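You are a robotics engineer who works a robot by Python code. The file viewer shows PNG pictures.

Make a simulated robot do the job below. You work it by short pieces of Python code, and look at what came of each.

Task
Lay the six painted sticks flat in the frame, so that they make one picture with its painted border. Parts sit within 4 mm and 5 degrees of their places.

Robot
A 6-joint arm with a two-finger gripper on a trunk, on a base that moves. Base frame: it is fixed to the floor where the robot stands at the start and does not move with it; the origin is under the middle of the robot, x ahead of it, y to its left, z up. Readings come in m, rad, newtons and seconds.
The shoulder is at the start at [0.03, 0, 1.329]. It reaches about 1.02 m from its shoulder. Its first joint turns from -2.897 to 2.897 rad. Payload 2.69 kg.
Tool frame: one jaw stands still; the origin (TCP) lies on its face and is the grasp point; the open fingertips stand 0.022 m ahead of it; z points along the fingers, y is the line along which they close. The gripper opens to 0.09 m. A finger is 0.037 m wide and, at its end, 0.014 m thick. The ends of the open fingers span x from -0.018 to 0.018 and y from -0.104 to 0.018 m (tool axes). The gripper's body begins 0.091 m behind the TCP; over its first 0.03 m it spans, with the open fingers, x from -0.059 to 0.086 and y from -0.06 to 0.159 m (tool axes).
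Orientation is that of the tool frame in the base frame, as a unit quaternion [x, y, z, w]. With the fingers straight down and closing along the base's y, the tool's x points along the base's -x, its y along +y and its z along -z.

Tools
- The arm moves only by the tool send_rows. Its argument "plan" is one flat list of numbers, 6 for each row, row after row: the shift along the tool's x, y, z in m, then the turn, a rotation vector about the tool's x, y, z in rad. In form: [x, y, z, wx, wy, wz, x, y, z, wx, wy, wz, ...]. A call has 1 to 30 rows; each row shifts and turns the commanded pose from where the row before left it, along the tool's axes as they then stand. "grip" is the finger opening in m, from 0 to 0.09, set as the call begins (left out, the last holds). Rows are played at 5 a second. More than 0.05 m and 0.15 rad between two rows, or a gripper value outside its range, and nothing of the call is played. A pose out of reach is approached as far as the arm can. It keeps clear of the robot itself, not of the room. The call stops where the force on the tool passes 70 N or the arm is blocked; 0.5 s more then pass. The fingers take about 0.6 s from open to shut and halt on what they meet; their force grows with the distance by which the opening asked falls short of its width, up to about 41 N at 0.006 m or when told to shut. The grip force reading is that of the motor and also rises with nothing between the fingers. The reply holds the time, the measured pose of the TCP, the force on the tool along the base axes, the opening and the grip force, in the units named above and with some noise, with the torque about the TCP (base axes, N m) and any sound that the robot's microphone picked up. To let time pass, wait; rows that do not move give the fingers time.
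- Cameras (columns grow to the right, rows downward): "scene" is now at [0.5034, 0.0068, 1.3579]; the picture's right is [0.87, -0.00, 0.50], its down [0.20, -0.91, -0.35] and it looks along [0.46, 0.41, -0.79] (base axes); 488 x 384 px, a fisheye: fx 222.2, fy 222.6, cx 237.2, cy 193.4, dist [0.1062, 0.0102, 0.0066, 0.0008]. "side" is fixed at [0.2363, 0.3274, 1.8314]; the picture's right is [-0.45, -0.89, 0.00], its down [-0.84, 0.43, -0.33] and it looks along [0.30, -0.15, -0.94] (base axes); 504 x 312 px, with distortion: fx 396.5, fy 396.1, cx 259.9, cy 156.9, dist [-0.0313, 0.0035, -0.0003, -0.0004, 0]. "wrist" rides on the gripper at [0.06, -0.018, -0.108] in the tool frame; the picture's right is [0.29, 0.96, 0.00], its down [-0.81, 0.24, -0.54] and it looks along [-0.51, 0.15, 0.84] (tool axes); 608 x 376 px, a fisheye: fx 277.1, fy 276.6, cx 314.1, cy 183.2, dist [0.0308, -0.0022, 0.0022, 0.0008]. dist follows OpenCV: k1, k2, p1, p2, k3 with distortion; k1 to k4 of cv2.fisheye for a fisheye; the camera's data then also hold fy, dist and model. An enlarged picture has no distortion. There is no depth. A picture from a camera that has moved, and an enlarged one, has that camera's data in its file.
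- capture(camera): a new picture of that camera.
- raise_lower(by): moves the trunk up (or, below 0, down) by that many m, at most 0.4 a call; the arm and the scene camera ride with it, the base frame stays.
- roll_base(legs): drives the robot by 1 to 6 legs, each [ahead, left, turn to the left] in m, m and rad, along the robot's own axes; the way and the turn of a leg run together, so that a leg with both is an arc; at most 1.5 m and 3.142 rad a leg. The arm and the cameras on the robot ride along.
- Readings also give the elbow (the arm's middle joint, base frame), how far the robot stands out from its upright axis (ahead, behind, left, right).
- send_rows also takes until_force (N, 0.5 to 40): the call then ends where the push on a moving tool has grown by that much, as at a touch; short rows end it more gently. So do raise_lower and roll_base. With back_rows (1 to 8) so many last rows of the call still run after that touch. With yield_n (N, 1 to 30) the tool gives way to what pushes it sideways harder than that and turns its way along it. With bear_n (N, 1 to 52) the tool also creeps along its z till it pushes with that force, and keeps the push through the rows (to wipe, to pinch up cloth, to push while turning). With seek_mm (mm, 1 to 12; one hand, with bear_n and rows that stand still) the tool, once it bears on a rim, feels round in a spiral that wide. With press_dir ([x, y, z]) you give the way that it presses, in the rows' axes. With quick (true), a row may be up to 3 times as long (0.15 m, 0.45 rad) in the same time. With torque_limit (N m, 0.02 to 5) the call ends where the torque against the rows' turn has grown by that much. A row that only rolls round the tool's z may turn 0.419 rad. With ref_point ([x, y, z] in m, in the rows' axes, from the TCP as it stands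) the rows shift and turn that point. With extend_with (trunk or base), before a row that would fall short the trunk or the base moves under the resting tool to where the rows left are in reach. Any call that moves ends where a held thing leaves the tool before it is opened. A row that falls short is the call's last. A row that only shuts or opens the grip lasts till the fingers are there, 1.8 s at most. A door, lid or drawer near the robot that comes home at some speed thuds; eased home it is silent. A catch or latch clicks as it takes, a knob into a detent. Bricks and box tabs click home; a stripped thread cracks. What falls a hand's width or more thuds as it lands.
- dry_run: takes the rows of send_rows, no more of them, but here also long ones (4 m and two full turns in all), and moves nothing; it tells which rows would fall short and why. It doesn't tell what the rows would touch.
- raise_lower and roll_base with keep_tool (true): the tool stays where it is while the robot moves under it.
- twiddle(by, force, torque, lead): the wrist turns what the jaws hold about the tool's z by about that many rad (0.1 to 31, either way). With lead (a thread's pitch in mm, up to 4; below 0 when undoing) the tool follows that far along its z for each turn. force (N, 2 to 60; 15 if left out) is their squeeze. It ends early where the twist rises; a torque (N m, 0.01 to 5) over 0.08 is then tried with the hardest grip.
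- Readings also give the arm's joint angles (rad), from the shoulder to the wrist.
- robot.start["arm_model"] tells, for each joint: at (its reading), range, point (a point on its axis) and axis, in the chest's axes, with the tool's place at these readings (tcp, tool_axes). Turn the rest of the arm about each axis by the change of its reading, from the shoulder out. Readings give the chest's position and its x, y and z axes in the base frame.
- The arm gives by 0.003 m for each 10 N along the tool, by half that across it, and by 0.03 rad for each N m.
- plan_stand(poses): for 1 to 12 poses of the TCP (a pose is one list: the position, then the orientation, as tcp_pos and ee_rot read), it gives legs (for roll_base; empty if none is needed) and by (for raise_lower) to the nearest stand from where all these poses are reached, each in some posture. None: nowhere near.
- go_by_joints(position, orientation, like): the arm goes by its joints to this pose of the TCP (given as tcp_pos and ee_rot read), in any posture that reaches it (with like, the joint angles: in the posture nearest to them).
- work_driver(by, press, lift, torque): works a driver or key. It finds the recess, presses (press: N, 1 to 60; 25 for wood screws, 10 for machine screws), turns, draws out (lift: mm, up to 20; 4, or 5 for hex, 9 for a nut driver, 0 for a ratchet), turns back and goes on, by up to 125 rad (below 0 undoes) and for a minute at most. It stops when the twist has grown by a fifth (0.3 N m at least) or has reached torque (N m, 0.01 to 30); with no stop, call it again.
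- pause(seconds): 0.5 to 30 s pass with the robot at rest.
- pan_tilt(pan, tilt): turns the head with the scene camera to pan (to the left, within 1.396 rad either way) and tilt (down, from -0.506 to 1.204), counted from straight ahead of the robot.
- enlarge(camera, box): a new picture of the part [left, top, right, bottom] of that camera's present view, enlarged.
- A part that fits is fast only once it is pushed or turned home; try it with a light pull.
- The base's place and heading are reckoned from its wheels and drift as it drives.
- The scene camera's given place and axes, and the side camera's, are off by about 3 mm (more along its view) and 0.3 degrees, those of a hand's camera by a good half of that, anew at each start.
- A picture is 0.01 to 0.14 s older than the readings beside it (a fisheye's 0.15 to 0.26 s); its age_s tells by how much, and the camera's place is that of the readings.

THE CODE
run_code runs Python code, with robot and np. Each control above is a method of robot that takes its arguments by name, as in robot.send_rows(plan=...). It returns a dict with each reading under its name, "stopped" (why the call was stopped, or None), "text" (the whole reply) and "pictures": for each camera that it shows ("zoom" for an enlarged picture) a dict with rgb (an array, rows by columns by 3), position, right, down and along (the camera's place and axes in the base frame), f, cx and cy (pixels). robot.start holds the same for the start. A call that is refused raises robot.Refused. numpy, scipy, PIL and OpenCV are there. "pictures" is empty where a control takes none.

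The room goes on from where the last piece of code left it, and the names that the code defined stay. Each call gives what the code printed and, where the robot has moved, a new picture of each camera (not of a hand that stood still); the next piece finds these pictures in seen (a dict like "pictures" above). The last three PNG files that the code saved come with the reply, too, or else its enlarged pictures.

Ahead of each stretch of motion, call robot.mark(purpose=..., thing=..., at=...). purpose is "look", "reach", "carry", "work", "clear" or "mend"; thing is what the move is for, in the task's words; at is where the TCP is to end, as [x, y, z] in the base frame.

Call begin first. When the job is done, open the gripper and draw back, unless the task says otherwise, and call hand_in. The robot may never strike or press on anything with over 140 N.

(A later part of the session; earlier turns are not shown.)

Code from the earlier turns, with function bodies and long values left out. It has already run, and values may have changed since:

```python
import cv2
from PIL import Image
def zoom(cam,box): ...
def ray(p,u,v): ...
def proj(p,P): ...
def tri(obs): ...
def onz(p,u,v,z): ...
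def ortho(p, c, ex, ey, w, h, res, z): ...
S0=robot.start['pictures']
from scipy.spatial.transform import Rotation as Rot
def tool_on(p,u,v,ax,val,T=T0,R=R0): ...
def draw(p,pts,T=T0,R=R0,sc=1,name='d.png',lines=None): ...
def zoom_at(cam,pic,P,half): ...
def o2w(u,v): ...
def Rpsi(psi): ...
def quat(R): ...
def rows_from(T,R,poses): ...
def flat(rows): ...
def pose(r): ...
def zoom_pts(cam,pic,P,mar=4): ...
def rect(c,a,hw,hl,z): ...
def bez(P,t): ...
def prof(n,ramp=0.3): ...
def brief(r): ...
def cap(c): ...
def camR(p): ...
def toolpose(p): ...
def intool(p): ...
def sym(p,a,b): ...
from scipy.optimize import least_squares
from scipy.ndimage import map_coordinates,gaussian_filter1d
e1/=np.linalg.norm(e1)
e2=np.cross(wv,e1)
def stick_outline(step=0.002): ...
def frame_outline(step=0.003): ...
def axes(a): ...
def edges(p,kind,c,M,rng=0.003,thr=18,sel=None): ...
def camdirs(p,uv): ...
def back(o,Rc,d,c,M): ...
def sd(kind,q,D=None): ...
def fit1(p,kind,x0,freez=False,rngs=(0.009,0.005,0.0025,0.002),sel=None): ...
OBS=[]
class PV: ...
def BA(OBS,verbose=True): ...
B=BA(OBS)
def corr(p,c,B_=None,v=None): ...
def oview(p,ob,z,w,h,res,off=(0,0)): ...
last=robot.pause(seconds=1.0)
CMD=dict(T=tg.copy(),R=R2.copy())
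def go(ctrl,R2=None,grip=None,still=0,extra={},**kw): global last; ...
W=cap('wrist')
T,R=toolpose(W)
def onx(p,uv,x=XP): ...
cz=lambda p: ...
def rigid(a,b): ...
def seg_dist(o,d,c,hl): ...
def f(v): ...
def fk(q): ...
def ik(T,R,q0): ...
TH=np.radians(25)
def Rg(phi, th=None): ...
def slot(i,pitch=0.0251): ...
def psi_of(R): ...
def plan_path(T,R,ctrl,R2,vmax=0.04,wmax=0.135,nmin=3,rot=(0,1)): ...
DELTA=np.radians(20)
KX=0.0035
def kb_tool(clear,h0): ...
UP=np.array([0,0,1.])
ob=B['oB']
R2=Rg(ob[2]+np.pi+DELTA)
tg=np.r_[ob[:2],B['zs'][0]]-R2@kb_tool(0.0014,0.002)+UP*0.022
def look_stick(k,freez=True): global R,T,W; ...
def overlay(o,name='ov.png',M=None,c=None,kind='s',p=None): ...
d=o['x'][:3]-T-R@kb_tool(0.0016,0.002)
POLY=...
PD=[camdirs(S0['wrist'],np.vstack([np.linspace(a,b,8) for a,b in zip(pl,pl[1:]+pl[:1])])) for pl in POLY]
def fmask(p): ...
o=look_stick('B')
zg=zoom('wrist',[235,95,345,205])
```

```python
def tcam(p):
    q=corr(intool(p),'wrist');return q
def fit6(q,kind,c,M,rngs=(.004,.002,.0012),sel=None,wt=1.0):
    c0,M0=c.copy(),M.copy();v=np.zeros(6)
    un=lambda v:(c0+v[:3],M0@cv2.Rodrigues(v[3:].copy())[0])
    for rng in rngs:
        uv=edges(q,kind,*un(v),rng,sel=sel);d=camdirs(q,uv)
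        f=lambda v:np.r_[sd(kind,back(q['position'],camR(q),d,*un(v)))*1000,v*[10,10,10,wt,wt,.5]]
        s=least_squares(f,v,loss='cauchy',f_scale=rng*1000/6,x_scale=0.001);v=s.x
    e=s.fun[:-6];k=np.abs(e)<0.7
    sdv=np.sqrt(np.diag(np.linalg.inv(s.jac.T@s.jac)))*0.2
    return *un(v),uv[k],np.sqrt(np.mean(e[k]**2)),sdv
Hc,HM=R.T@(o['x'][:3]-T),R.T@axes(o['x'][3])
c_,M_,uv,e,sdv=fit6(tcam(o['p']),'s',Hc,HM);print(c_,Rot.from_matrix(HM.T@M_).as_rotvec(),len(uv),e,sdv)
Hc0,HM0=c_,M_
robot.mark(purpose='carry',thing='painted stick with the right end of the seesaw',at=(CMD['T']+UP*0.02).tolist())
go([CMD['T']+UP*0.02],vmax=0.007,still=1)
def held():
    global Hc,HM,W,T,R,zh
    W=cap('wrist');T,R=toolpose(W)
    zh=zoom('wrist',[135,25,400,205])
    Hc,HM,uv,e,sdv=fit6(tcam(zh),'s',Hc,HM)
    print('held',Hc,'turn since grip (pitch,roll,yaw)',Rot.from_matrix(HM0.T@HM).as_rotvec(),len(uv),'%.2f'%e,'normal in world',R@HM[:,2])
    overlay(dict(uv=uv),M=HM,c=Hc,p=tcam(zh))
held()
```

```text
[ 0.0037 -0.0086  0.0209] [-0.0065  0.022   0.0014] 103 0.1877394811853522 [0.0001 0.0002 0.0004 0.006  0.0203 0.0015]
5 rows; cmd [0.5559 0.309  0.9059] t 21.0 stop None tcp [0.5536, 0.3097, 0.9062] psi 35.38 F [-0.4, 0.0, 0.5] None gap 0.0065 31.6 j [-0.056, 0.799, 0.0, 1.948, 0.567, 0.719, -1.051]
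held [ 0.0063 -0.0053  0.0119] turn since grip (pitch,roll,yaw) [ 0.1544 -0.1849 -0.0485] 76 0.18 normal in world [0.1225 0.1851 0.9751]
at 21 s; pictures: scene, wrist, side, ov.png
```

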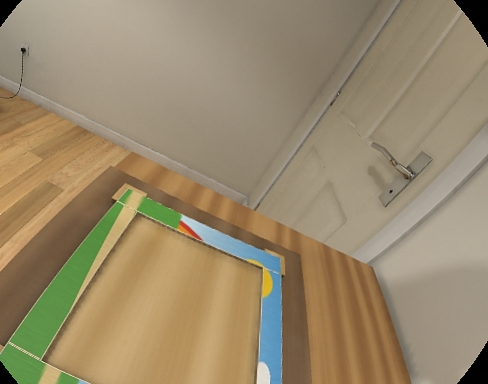

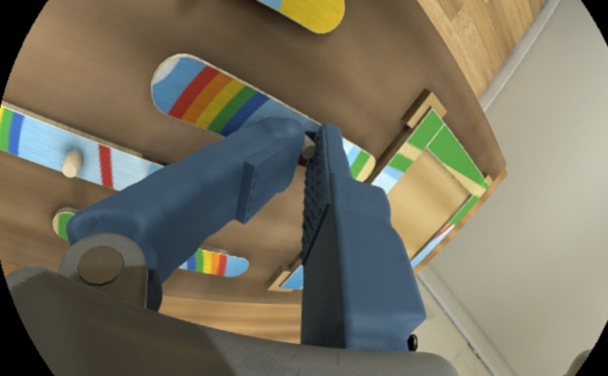

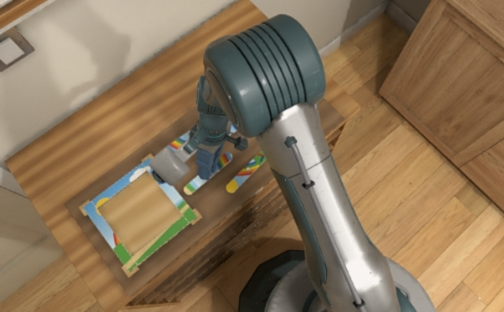

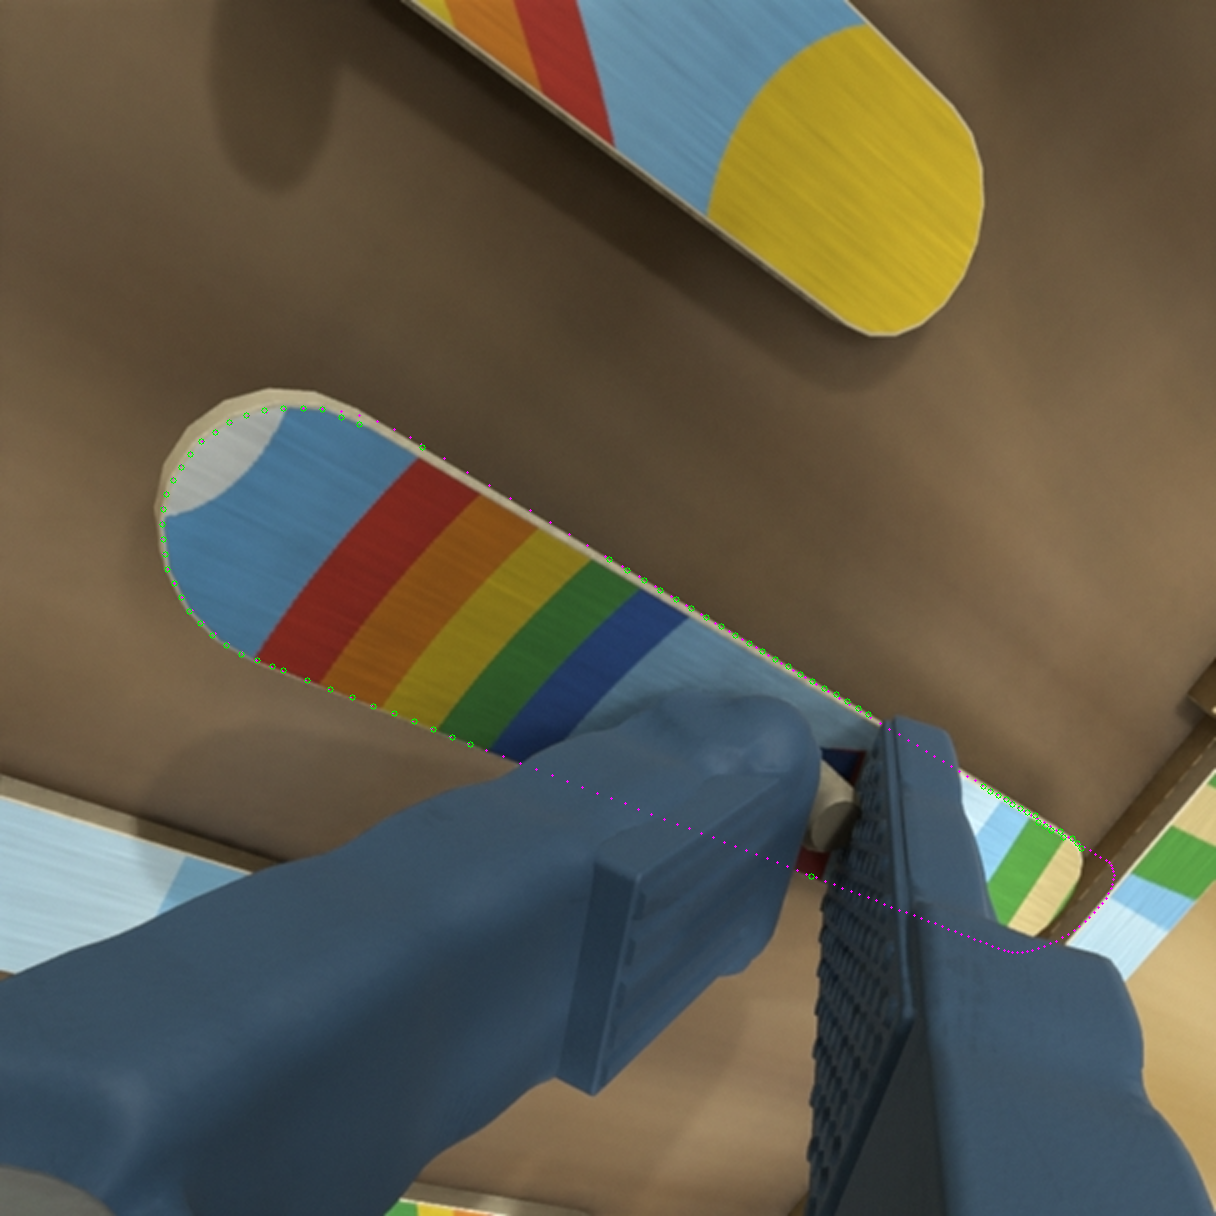

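```python
RES=0.0002
def chroma(im):
    im=im.astype(float);return np.stack([im@e1,im@e2],-1)
def make_model(p,c,M,kind):
    w,h=(170,820) if kind=='s' else (1100,1100)
    U,V=np.meshgrid((np.arange(w)-(w-1)/2)*RES,-(np.arange(h)-(h-1)/2)*RES)
    Q=np.c_[U.ravel(),V.ravel()]
    uv=proj(p,c+Q@M[:,:2].T).reshape(h,w,2).astype(np.float32)
    im=cv2.remap(p['rgb'],uv[...,0],uv[...,1],cv2.INTER_CUBIC);ch=chroma(im)
    at=lambda P:np.stack([map_coordinates(ch[...,i],[(h-1)/2-P[:,1]/RES,(w-1)/2+P[:,0]/RES],order=1) for i in(0,1)],-1)
    P,N=stick_outline(0.0015) if kind=='s' else frame_outline(0.0015)
    a=at(P-N*0.0011);a2=at(P-N*0.0022)
    k=(np.linalg.norm(a,axis=1)>28)&(np.linalg.norm(a-a2,axis=1)<15)
    Ps,Ns,Ds=[P[k]],[N[k]],[-a[k]]
    cb=cv2.GaussianBlur(ch,(0,0),2.0);gx=np.gradient(cb,axis=1);gy=-np.gradient(cb,axis=0)
    A,Bq,C=[cv2.GaussianBlur(x.sum(-1),(0,0),1.5) for x in(gx*gx,gx*gy,gy*gy)]
    th=0.5*np.arctan2(2*Bq,A-C);mag=np.sqrt((gx*gx+gy*gy).sum(-1))
    ok=(sd(kind,Q).reshape(h,w)<-0.0018)&(mag>2.5)
    if kind=='s': ok&=np.hypot(U,V)>0.0105
    else: ok&=np.abs(np.abs(U)-0.0757)>0.002
    ii=np.argwhere(ok);ii=ii[np.argsort(-mag[ok])];used=np.zeros((h,w),np.uint8);n0=k.sum()
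    for r_,c_ in ii:
        if used[r_,c_]:continue
        cv2.circle(used,(int(c_),int(r_)),8,1,-1)
        n=np.array([np.cos(th[r_,c_]),np.sin(th[r_,c_])]);p0=np.array([U[r_,c_],V[r_,c_]])
        ts=np.arange(-10,11)*RES;s=at(p0+ts[:,None]*n);gg=np.linalg.norm(gaussian_filter1d(s,2,axis=0,order=1,mode='nearest'),axis=1);j=gg.argmax()
        if abs(j-10)>2:continue
        p0=p0+n*(ts[j]+RES*0.5*(gg[j-1]-gg[j+1])/(gg[j-1]-2*gg[j]+gg[j+1]))
        Ps.append([p0]);Ns.append([n]);Ds.append([s[j+5]-s[j-5]])
    return dict(P=np.vstack(Ps),N=np.vstack(Ns),D=np.vstack(Ds),im=im,n0=n0)
MOD={}
for o in OBS:
    if o['v']=='v1' and o['c']=='scene':
        kind='f' if o['k']=='Fr' else 's';p=dict(o['p']);p.pop('_m',None)
        c_,M_,uv,e,_=fit6(p,kind,o['x'][:3],axes(o['x'][3]),rngs=(.002,.0015),wt=100 if kind=='s' else 5)
        MOD[o['k']]=make_model(p,c_,M_,kind);print(o['k'],len(MOD[o['k']]['P']),MOD[o['k']]['n0'],'%.2f'%e)
def match(q,m,c,M,rng,mask=None,sel=None):
    P,N,D=m['P'],m['N'],m['D'];ts=np.linspace(-rng,rng,41)
    Wp=c+(P[:,None]+N[:,None]*ts[None,:,None])@M[:,:2].T
    uv=proj(q,Wp.reshape(-1,3)).reshape(len(P),-1,2);H,Wd=q['rgb'].shape[:2]
    if '_c' not in q:q['_c']=cv2.GaussianBlur(chroma(q['rgb']),(0,0),0.8)
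    if '_g' not in q:q['_g']=fmask(q)
    mk=q['_g'] if mask is None else q['_g']|mask
    co=[uv[...,1],uv[...,0]];s=np.stack([map_coordinates(q['_c'][...,i],co,order=1,mode='nearest') for i in(0,1)],-1)
    ok=(uv.min((1,2))>1)&(uv[...,0].max(1)<Wd-2)&(uv[...,1].max(1)<H-2)&~map_coordinates(mk,co,order=0,mode='nearest').any(1)&((Wp[:,20]-q['position'])@q['along']>0.01)
    if sel is not None: ok&=sel(P)
    I_,U_=[],[]
    for i in np.where(ok)[0]:
        dn=np.linalg.norm(D[i]);y=s[i]@D[i]/dn;px=np.linalg.norm(uv[i,-1]-uv[i,0])/40
        gg=gaussian_filter1d(y,max(1,0.7/px),order=1,mode='nearest');j=gg.argmax()
        if j<2 or j>38:continue
        d=int(min(max(3,3/px),20));df=s[i,min(40,j+d)]-s[i,max(0,j-d)]
        if df@D[i]/dn<max(9,0.22*dn) or df@D[i]/dn<0.75*np.linalg.norm(df):continue
        o=0.5*(gg[j-1]-gg[j+1])/(gg[j-1]-2*gg[j]+gg[j+1]-1e-12)
        I_.append(i);U_.append(uv[i,j]+o*(uv[i,j+1]-uv[i,j]))
    return np.array(I_,int),np.array(U_).reshape(-1,2)
def track(qs,m,c,M,rngs=(.004,.0025,.0015,.001),prior=(10,10,10,1,1,.5),masks=None,sel=None):
    if isinstance(qs,dict):qs=[qs]
    c0,M0=c.copy(),M.copy();v=np.zeros(6);un=lambda v:(c0+M0@v[:3],M0@cv2.Rodrigues(v[3:].copy())[0])
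    for rng in rngs:
        ms=[match(q,m,*un(v),rng,None if masks is None else masks[n],sel) for n,q in enumerate(qs)]
        I_=np.concatenate([a for a,b in ms]);d=np.vstack([camdirs(q,b) for q,(a,b) in zip(qs,ms)])
        f=lambda v:np.r_[((back(qs[0]['position'],camR(qs[0]),d,*un(v))-m['P'][I_])*m['N'][I_]).sum(1)*1000,v*prior]
        s=least_squares(f,v,loss='cauchy',f_scale=max(0.25,rng*1000/5),x_scale=0.001);v=s.x
    e=s.fun[:-6];k=np.abs(e)<0.6
    c,M=un(v)
    return dict(c=c,M=M,n=int(k.sum()),N=len(k),e=float(np.sqrt(np.mean(e[k]**2))) if k.any() else 9,uv=ms[0][1],sd=np.sqrt(np.diag(np.linalg.inv(s.jac.T@s.jac+1e-9*np.eye(6))))*0.25,I=I_,res=e,d=d)
q=tcam(zh);best=None
for pt in (0,.1,.15,.2,.25):
    M_=HM0@Rot.from_rotvec([pt,0,0]).as_matrix();c_=Hc0+HM0[:,2]*.011-M_[:,2]*.011
    t=track(q,MOD['B'],c_,M_);print(pt,t['c'],Rot.from_matrix(HM0.T@t['M']).as_rotvec(),t['n'],t['N'],t['e'],t['sd'])
    if best is None or t['n']>best['n']:best=t
overlay(best,M=best['M'],c=best['c'],p=q)
zg=zoom('wrist',[235,95,345,205]);Image.fromarray(zg['rgb']).save('zg.png')
```

```text
A 330 214 0.23
E 321 208 0.21
D 304 189 0.18
F 315 185 0.21
C 297 186 0.20
B 292 191 0.19
Fr 921 595 0.28
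0 [ 0.0041 -0.0073  0.0175] [ 0.0545  0.0257 -0.0075] 145 159 0.19262612411569913 [0.0001 0.0001 0.0002 0.0029 0.015  0.0012]
0.1 [ 0.004  -0.009   0.0194] [ 0.135   0.0128 -0.0219] 178 178 0.23434533134540103 [0.0001 0.0001 0.0002 0.0023 0.009  0.0012]
0.15 [ 0.004  -0.009   0.0194] [ 0.135   0.0128 -0.0219] 178 178 0.2343361424372416 [0.0001 0.0001 0.0002 0.0023 0.009  0.0013]
0.2 [ 0.004  -0.009   0.0194] [ 0.1305  0.0192 -0.0205] 177 178 0.22977512174523765 [0.0001 0.0001 0.0002 0.0022 0.0084 0.0013]
0.25 [ 0.004  -0.009   0.0194] [ 0.1341  0.0148 -0.0216] 178 178 0.23363540832027704 [0.0001 0.0001 0.0002 0.0023 0.0087 0.0014]
at 21 s; pictures: ov.png, zg.png
```

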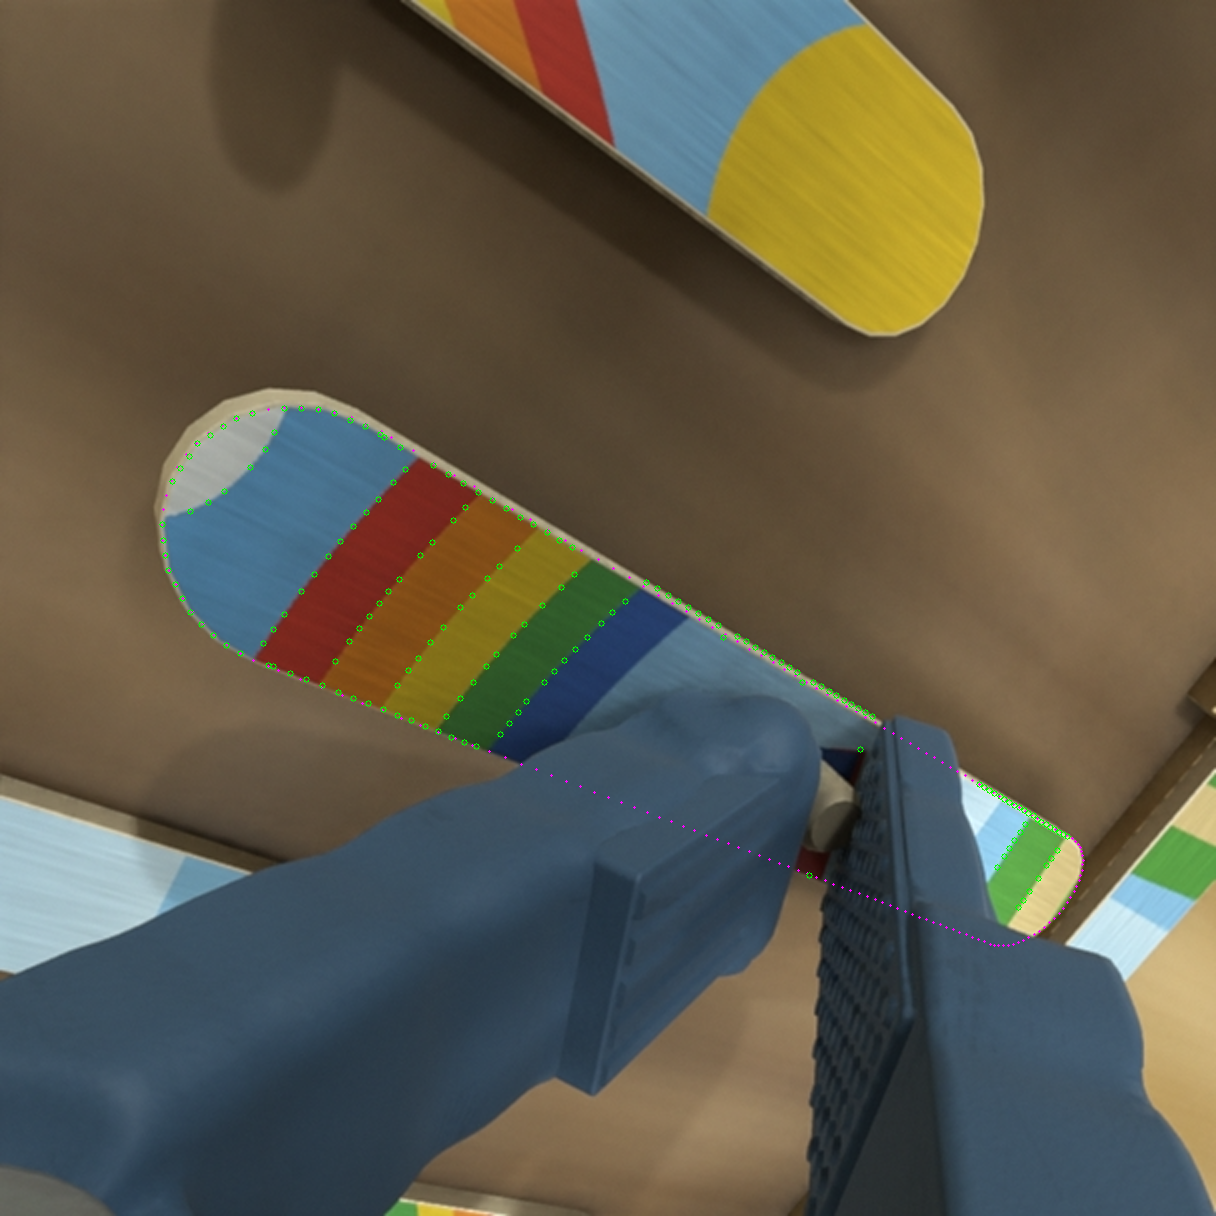

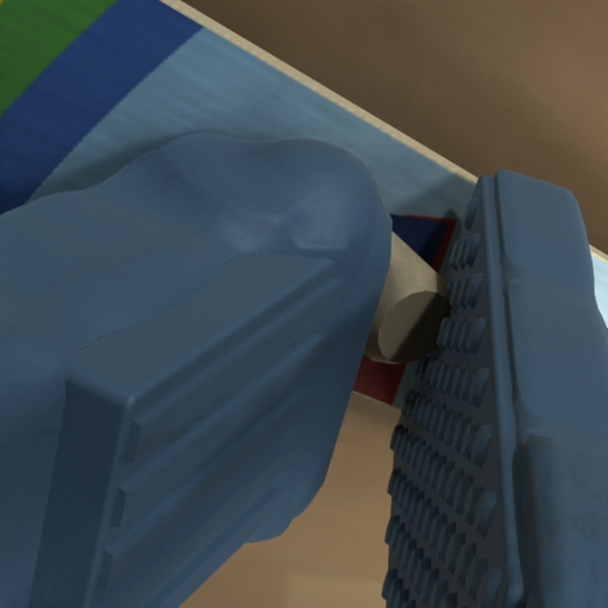

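```python
print(zh['rgb'][198,135],zh['rgb'][289,316],zh['rgb'][250,350],zh['rgb'][330,350])
wv=np.array([0.645,0.583,0.493]);wv/=np.linalg.norm(wv)
e1=np.cross(wv,[0,0,1]);e1/=np.linalg.norm(e1);e2=np.cross(wv,e1)
for o in OBS:
    if o['v']=='v1' and o['c']=='scene':
        kind='f' if o['k']=='Fr' else 's';p={a:b for a,b in o['p'].items() if a[0]!='_'}
        c_,M_=o['x'][:3],axes(o['x'][3])
        for it in range(2):
            m=make_model(p,c_,M_,kind);m0={a:m[a][:m['n0']] for a in 'PND'}
            t=track(p,m0,c_,M_,rngs=(.0015,.0012),prior=(10,10,10,100,100,.5) if kind=='s' else (10,10,10,5,5,.5));c_,M_=t['c'],t['M']
        MOD[o['k']]=make_model(p,c_,M_,kind);print(o['k'],len(MOD[o['k']]['P']),m['n0'],t['n'],'%.2f'%t['e'],c_,t['res'].mean())
def clean(p): return {a:b for a,b in p.items() if a[0]!='_'}
def held(k,starts=(0,),show=True):
    global Hc,HM,W,T,R,zh,HT
    W=cap('wrist');T,R=toolpose(W)
    zh=[zoom('wrist',[135,25,325,160]),zoom('wrist',[325,115,405,195])]
    qs=[tcam(z) for z in zh];best=None
    for pt in starts:
        M_=HM@Rot.from_rotvec([pt,0,0]).as_matrix();c_=Hc+HM[:,2]*.011-M_[:,2]*.011
        t=track(qs,MOD[k],c_,M_)
        if best is None or t['n']>best['n']:best=t
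    Hc,HM,HT=best['c'],best['M'],best
    print('held',Hc,'turn since grip',Rot.from_matrix(HM0.T@HM).as_rotvec(),best['n'],best['N'],'%.2f'%best['e'],'mean res %.2f'%best['res'][best['I']<MOD[k]['n0']].mean(),'normal',R@HM[:,2])
    if show:overlay(best,M=HM,c=Hc,p=qs[0])
Hc,HM=best['c'],best['M']
held('B')
last=robot.pause(seconds=1.0);brief(last)
held('B')
```

```text
[180 169 136] [172 166 136] [91 75 54] [ 89 120 139]
A 330 210 210 0.11 [0.5158 0.2136 0.8716] 0.03232776592244358
E 318 209 209 0.12 [0.7266 0.1175 0.8739] -0.006558603776302442
D 295 192 192 0.11 [0.6702 0.3082 0.8722] 0.0005383497864224601
F 315 185 185 0.13 [0.6077 0.0696 0.8714] -0.024362816575316745
C 295 186 186 0.11 [0.6325 0.23   0.878 ] -0.012797819009651549
B 294 185 185 0.12 [0.549  0.3063 0.8786] -0.019106956946328763
Fr 1057 740 733 0.17 [0.5363 0.4987 0.8789] -0.03499772736190761
held [ 0.0036 -0.0091  0.0197] turn since grip [ 0.1169  0.0189 -0.0212] 177 177 0.06 mean res -0.02 normal [-0.0669  0.1008  0.9927]
t 22.0 stop None tcp [0.5535, 0.3096, 0.906] psi 35.27 F [0.1, -1.1, 1.4] [0.24, -0.02, -0.05] gap 0.0065 32.1 j [-0.056, 0.799, 0.0, 1.948, 0.567, 0.721, -1.051]
held [ 0.0036 -0.0091  0.0197] turn since grip [ 0.1173  0.0181 -0.0213] 178 178 0.06 mean res -0.02 normal [-0.0654  0.101   0.9927]
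at 22 s; pictures: scene, wrist, side, ov.png
```

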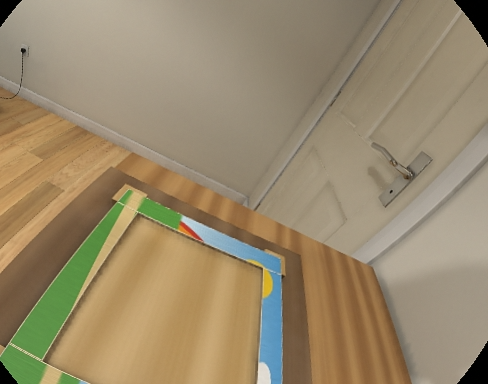

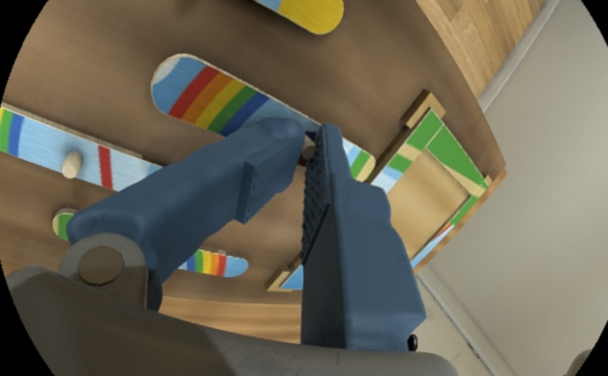

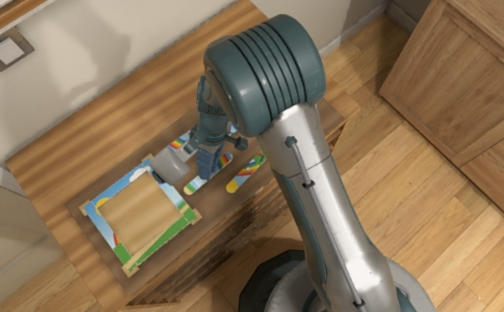

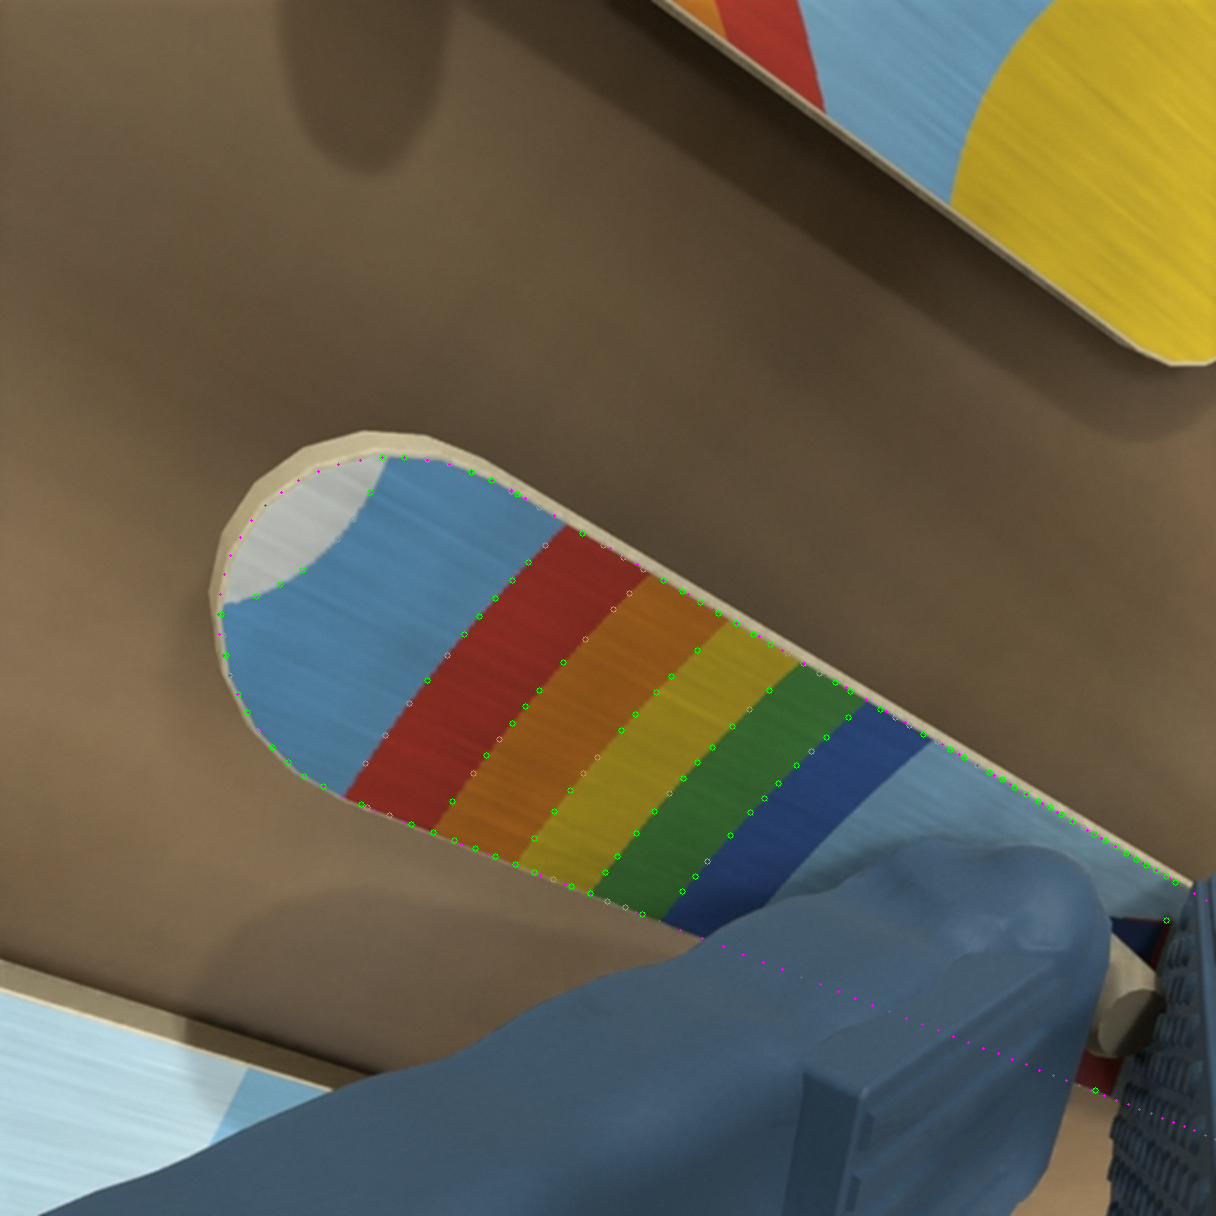

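```python
FR=dict(c=np.r_[B['oFr'][:2],B['zf'][0]],M=axes(B['oFr'][2]))
NAME={'A':'painted stick with the sun','E':'painted stick with the half sun','D':'painted stick with the left of the seesaw foot','F':'painted stick with the seesaw foot','C':'painted stick with the small cloud edge','B':'painted stick with the right end of the seesaw'}
def carry(k,u,h=0.012,off=np.zeros(3)):
    R2=FR['M']@HM.T;tg=FR['c']+FR['M'][:,0]*u+UP*h-R2@Hc+off
    rows,ps=plan_path(CMD['T'],CMD['R'],[CMD['T']+UP*0.06,tg+UP*0.06,tg],R2,vmax=0.03,wmax=0.14,rot=(0.05,0.95))
    ends=np.array([Hc+HM[:,1]*s*0.075 for s in(-1,1)])
    print('lowest end',np.array([(ends@R_.T+T_)[:,2].min() for T_,R_ in ps]).round(3))
    txt=robot.dry_run(plan=flat(rows))['text'];print(txt);assert txt.startswith('every')
    robot.mark(purpose='carry',thing=NAME[k],at=tg.tolist())
    go([CMD['T']+UP*0.06,tg+UP*0.06,tg],R2,vmax=0.03,wmax=0.14,rot=(0.05,0.95),still=3)
carry('B',0.061)
held('B',show=False)
zf=zoom('wrist',[110,0,450,300]);Image.fromarray(zf['rgb']).save('zf.png')
```

```text
lowest end [0.877 0.881 0.889 0.9   0.91  0.917 0.921 0.923 0.924 0.922 0.919 0.913 0.904 0.895 0.887 0.883 0.882]
every row is in reach
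20 rows; cmd [0.5539 0.4422 0.9034] t 24.5 stop stopped in row 12: the held thing left the tool; the commanded pose is now the measured one tcp [0.5515, 0.4128, 0.9412] psi 100.59 F [-0.5, 0.2, -0.7] None gap 0.0022 0.0 j [-0.4, 0.895, 0.0, 1.588, 0.106, 1.175, -1.426]
held [ 0.013  -0.0096 -0.0044] turn since grip [0.4246 0.3489 0.0279] 40 45 0.20 mean res 0.05 normal [-0.3728 -0.2679  0.8884]
at 25 s; pictures: scene, wrist, side, zf.png
```

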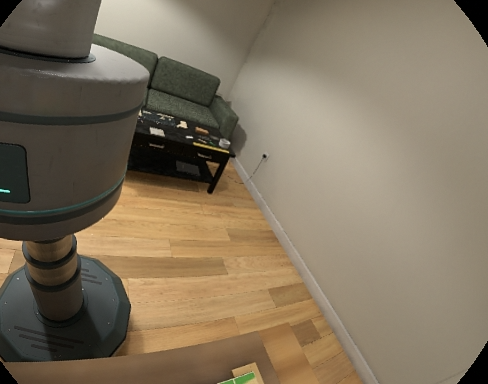

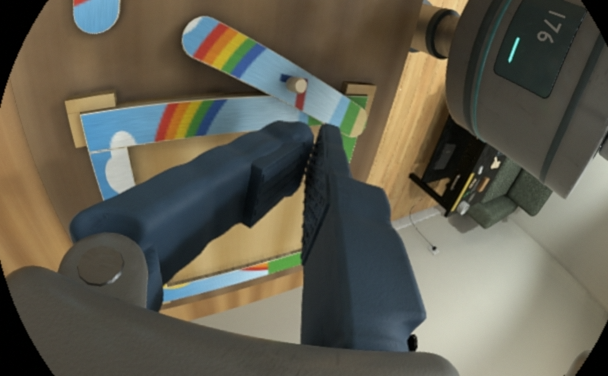

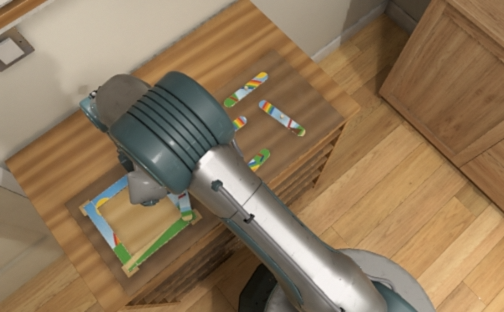

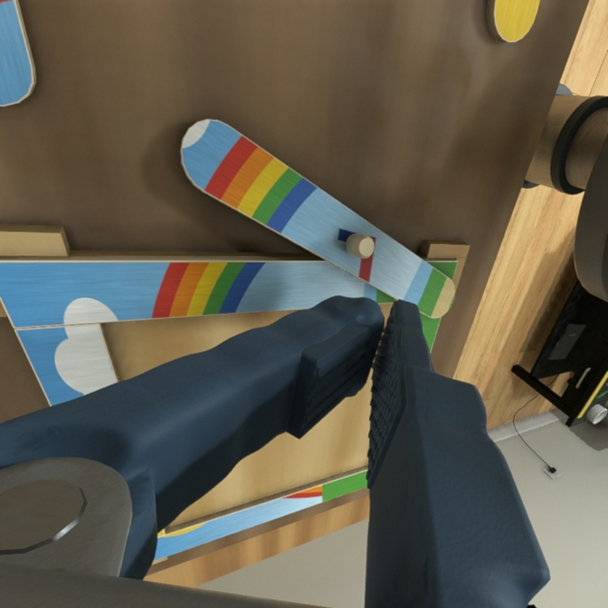

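```python
print(last['text'])
last=robot.pause(seconds=1.0);brief(last)
W=cap('wrist');T,R=toolpose(W);Tm,Rm=pose(last)
CMD['T']=(T+Tm)/2;CMD['R']=Rot.from_matrix([R,Rm]).mean().as_matrix()
zb=zoom('wrist',[172,0,382,160]);q=corr(zb,'wrist');qw=corr(W,'wrist')
a=onz(qw,185,29,0.865);b=onz(qw,364,126,0.877);print(a,b,np.linalg.norm(a-b))
y=(a-b)/np.linalg.norm(a-b);x=np.cross(y,UP);x/=np.linalg.norm(x);M_=np.stack([x,y,np.cross(x,y)],1)
t=track(q,MOD['B'],(a+b)/2,M_);print(t['c'],t['M'],t['n'],t['N'],t['e'],t['sd']);tB=t
overlay(t,M=t['M'],c=t['c'],p=q)
zf=zoom('wrist',[60,60,390,320]);qf=corr(zf,'wrist')
t=track(qf,MOD['Fr'],FR['c'],FR['M']);print(t['c'],Rot.from_matrix(FR['M'].T@t['M']).as_rotvec(),t['n'],t['N'],t['e'],t['sd'],FR['c'])
overlay(t,'ov2.png',M=t['M'],c=t['c'],p=qf,kind='f')
zk=zoom('wrist',[250,35,350,135]);Image.fromarray(zk['rgb']).save('zk.png')
```

```text
clock: 24.5
tcp_pos: [0.5515, 0.4128, 0.9412]
ee_rot: [0.744, -0.616, -0.162, 0.203]
ft_force: [-0.5, 0.2, -0.7]
torque: [0.0, -0.01, -0.01]
finger_gap: 0.0022
finger_force: 0.0
joint angles: [-0.4, 0.895, 0.0, 1.588, 0.106, 1.175, -1.426]
elbow: [0.4265, 0.3339, 1.422]
joints allow a turn about the tool's z of: [4.363, -1.571]
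trunk travel left (down, up): [-0.268, 0.272]
robot x, y, heading: [0.0841, 0.2018, -0.005]
stands out: [0.651, 0.27, 0.29, 0.27]
chest position: [0.0859, 0.2035, 1.1987]
chest axes: [[1.0, -0.0012, -0.0035], [0.0012, 1.0, -0.002], [0.0035, 0.002, 1.0]]
head pan, tilt: [-0.525, -0.422]
stopped in row 12: the held thing left the tool; the commanded pose is now the measured one
t 25.5 stop None tcp [0.553, 0.4117, 0.9411] psi 100.57 F [0.5, -0.5, -0.6] [0.1, 0.25, 0.09] gap 0.0022 0.0 j [-0.401, 0.895, 0.0, 1.588, 0.105, 1.175, -1.424]
[0.6117 0.3804 0.865 ] [0.4638 0.3996 0.877 ] 0.14964579822507976
[0.5373 0.3856 0.8754] [[-0.2236  0.9731  0.0552]
 [-0.9521 -0.206  -0.2261]
 [-0.2087 -0.1031  0.9725]] 272 272 0.10770440350183111 [0.     0.0001 0.0002 0.0024 0.0068 0.0007]
[0.5391 0.4988 0.8707] [ 0.0008 -0.0015  0.0023] 505 505 0.14066795583265398 [0.     0.     0.     0.0004 0.0003 0.0003] [0.5394 0.4969 0.8698]
at 26 s; pictures: scene, wrist, side, ov.png, ov2.png, zk.png
```

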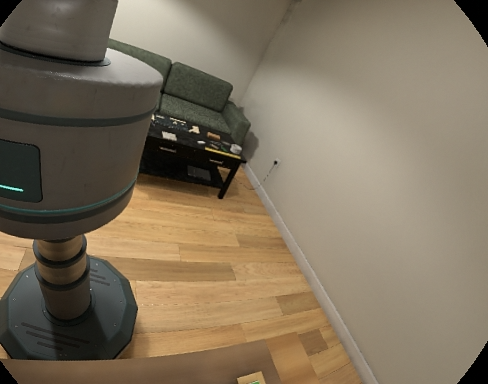

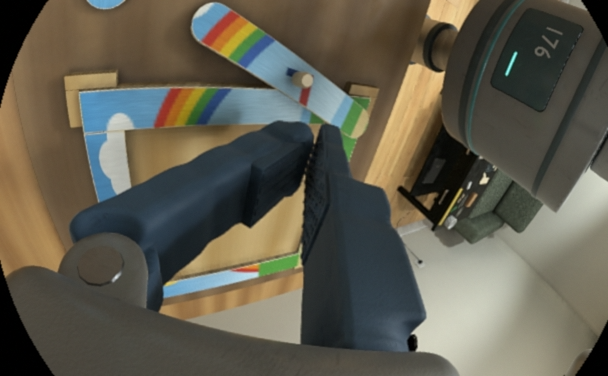

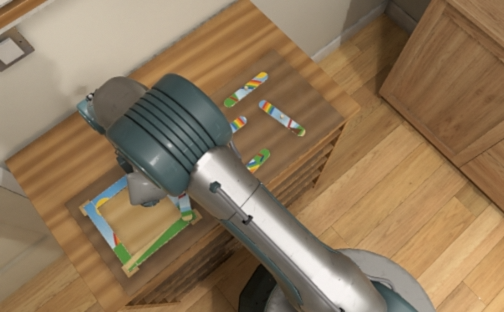

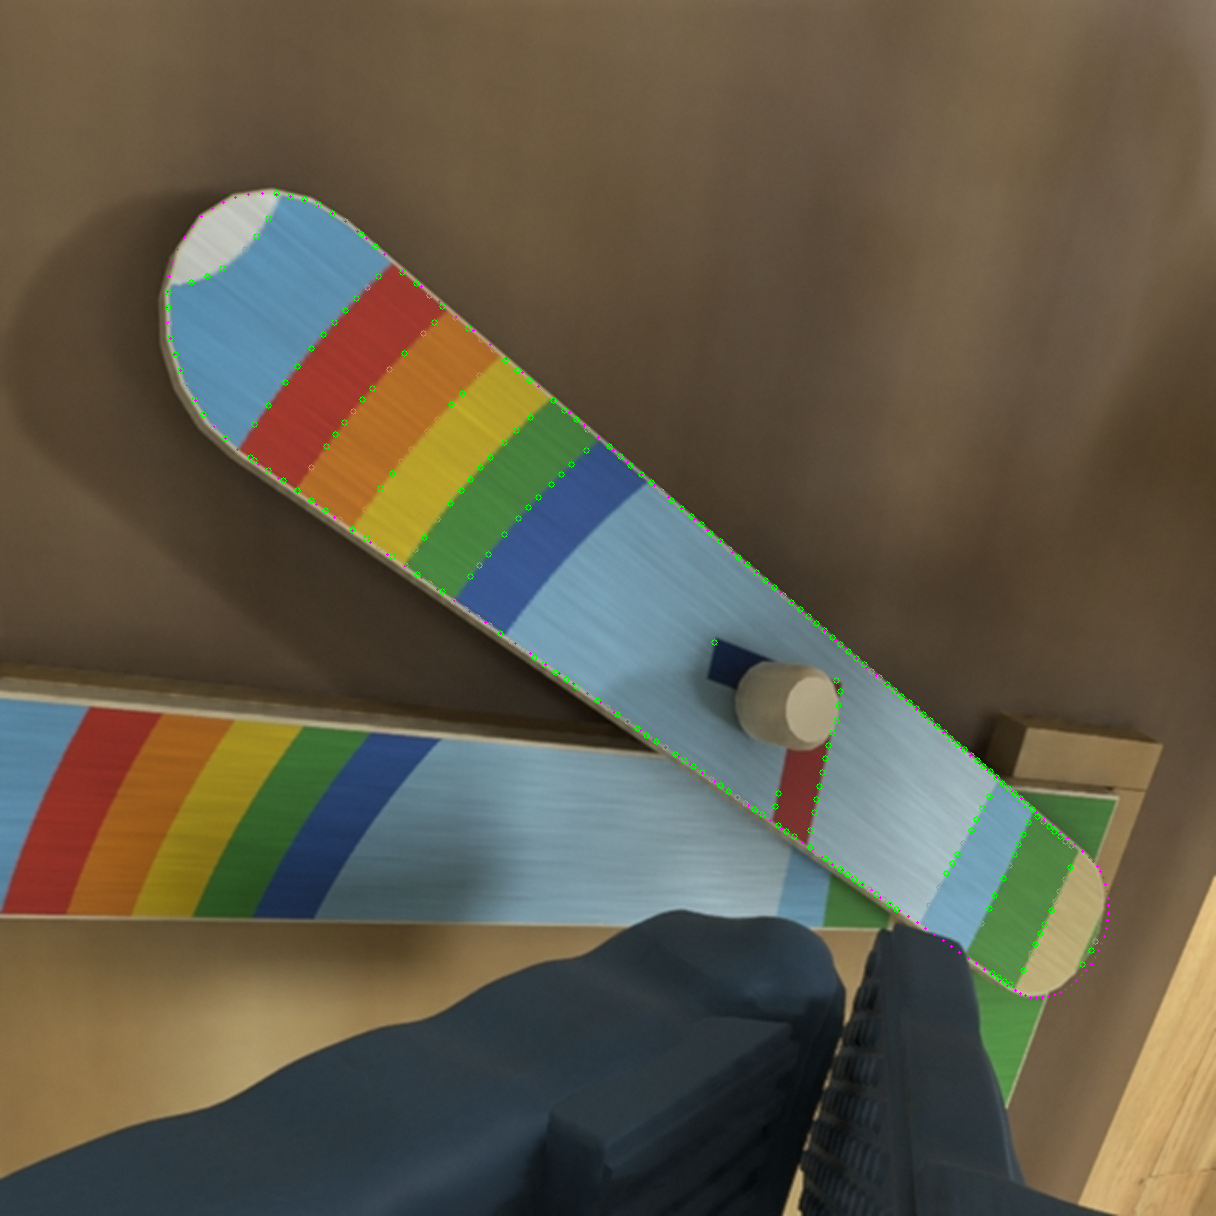

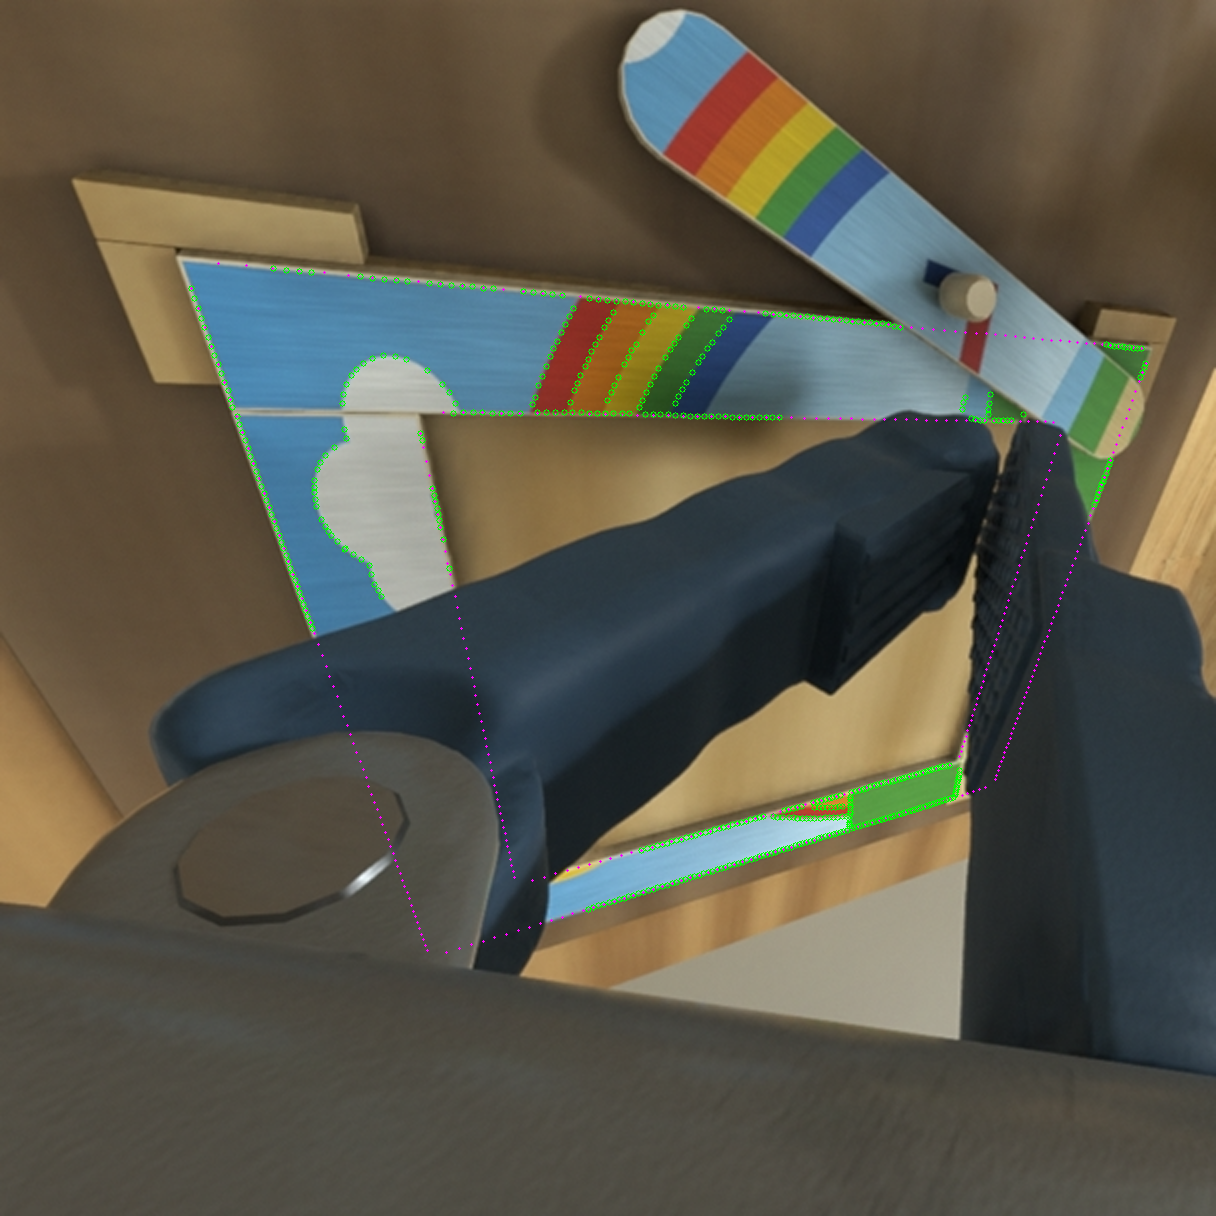

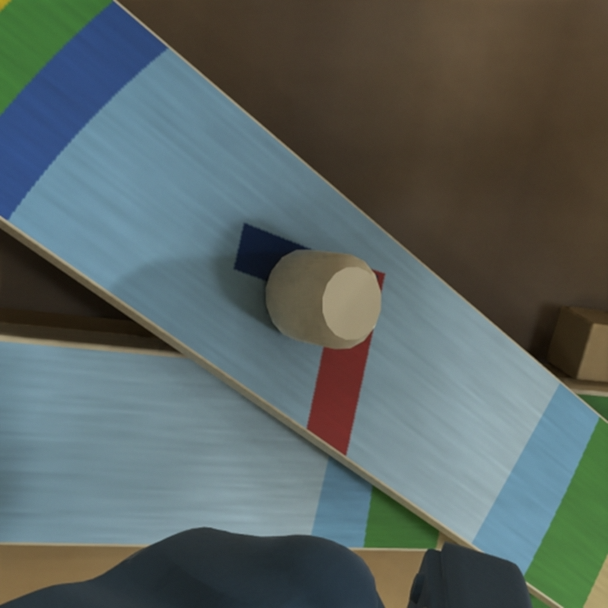

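```python
def knob_overlay(q,c,M,rings,name,sc=3,box=None):
    im=cv2.resize(np.clip(q['rgb']*1.4,0,255).astype(np.uint8),None,fx=sc,fy=sc,interpolation=cv2.INTER_CUBIC)
    a=np.linspace(0,2*np.pi,40)
    for (r_,h_),col in zip(rings,[(255,0,0),(0,255,0),(255,0,255),(255,255,0)]):
        uv=(proj(q,c+np.c_[r_*np.cos(a),r_*np.sin(a),np.full(40,h_)]@M.T)+.5)*sc-.5
        for u,v in uv:cv2.circle(im,(int(round(u)),int(round(v))),1,col,-1)
    u,v=((proj(q,c+M[:,2]*.006)[0])*sc).astype(int)
    im=cv2.copyMakeBorder(im,300,300,300,300,cv2.BORDER_CONSTANT)
    return im[v:v+600,u:u+600]
rings=[(0.005,0),(0.005,0.0105),(0.004,0.012)]
i1=knob_overlay(corr(zk,'wrist'),tB['c'],tB['M'],rings,'')
# stick C's knob, seen from the side in the earlier picture at the grasp
oB=OBS[-1];q=corr(clean(oB['p']),'wrist');t=track(q,MOD['B'],oB['x'][:3],axes(oB['x'][3]));print(t['c'],t['M'][:,2],t['e'])
Tq,Rq=toolpose(oB['p']);print('knob base in tool at touch',Rq.T@(t['c']-Tq),Rq.T@t['M'][:,2])
i2=knob_overlay(q,t['c'],t['M'],rings,'',sc=8)
oA=[o for o in OBS if o['v']=='v4'][0];q=corr(clean(oA['p']),'wrist');t=track(q,MOD['A'],oA['x'][:3],axes(oA['x'][3]));print(t['c'],t['M'][:,2],t['e'])
Tq,Rq=toolpose(oA['p']);print('A in tool',Rq.T@(t['c']-Tq),Rq.T@t['M'][:,2])
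i3=knob_overlay(q,t['c'],t['M'],rings,'',sc=8)
Image.fromarray(np.hstack([i1,i2,i3])).save('a.png')
```

```text
[0.5523 0.3063 0.8651] [0.0171 0.001  0.9999] 0.08157869776882821
knob base in tool at touch [ 0.0039 -0.0105  0.0199] [-0.0114  0.4104 -0.9118]
[0.5186 0.2113 0.8648] [-0.0027 -0.0006  1.    ] 0.0689468060986267
A in tool [ 0.0047 -0.0064  0.0251] [ 0.0114 -0.0001 -0.9999]
at 26 s; pictures: a.png
```

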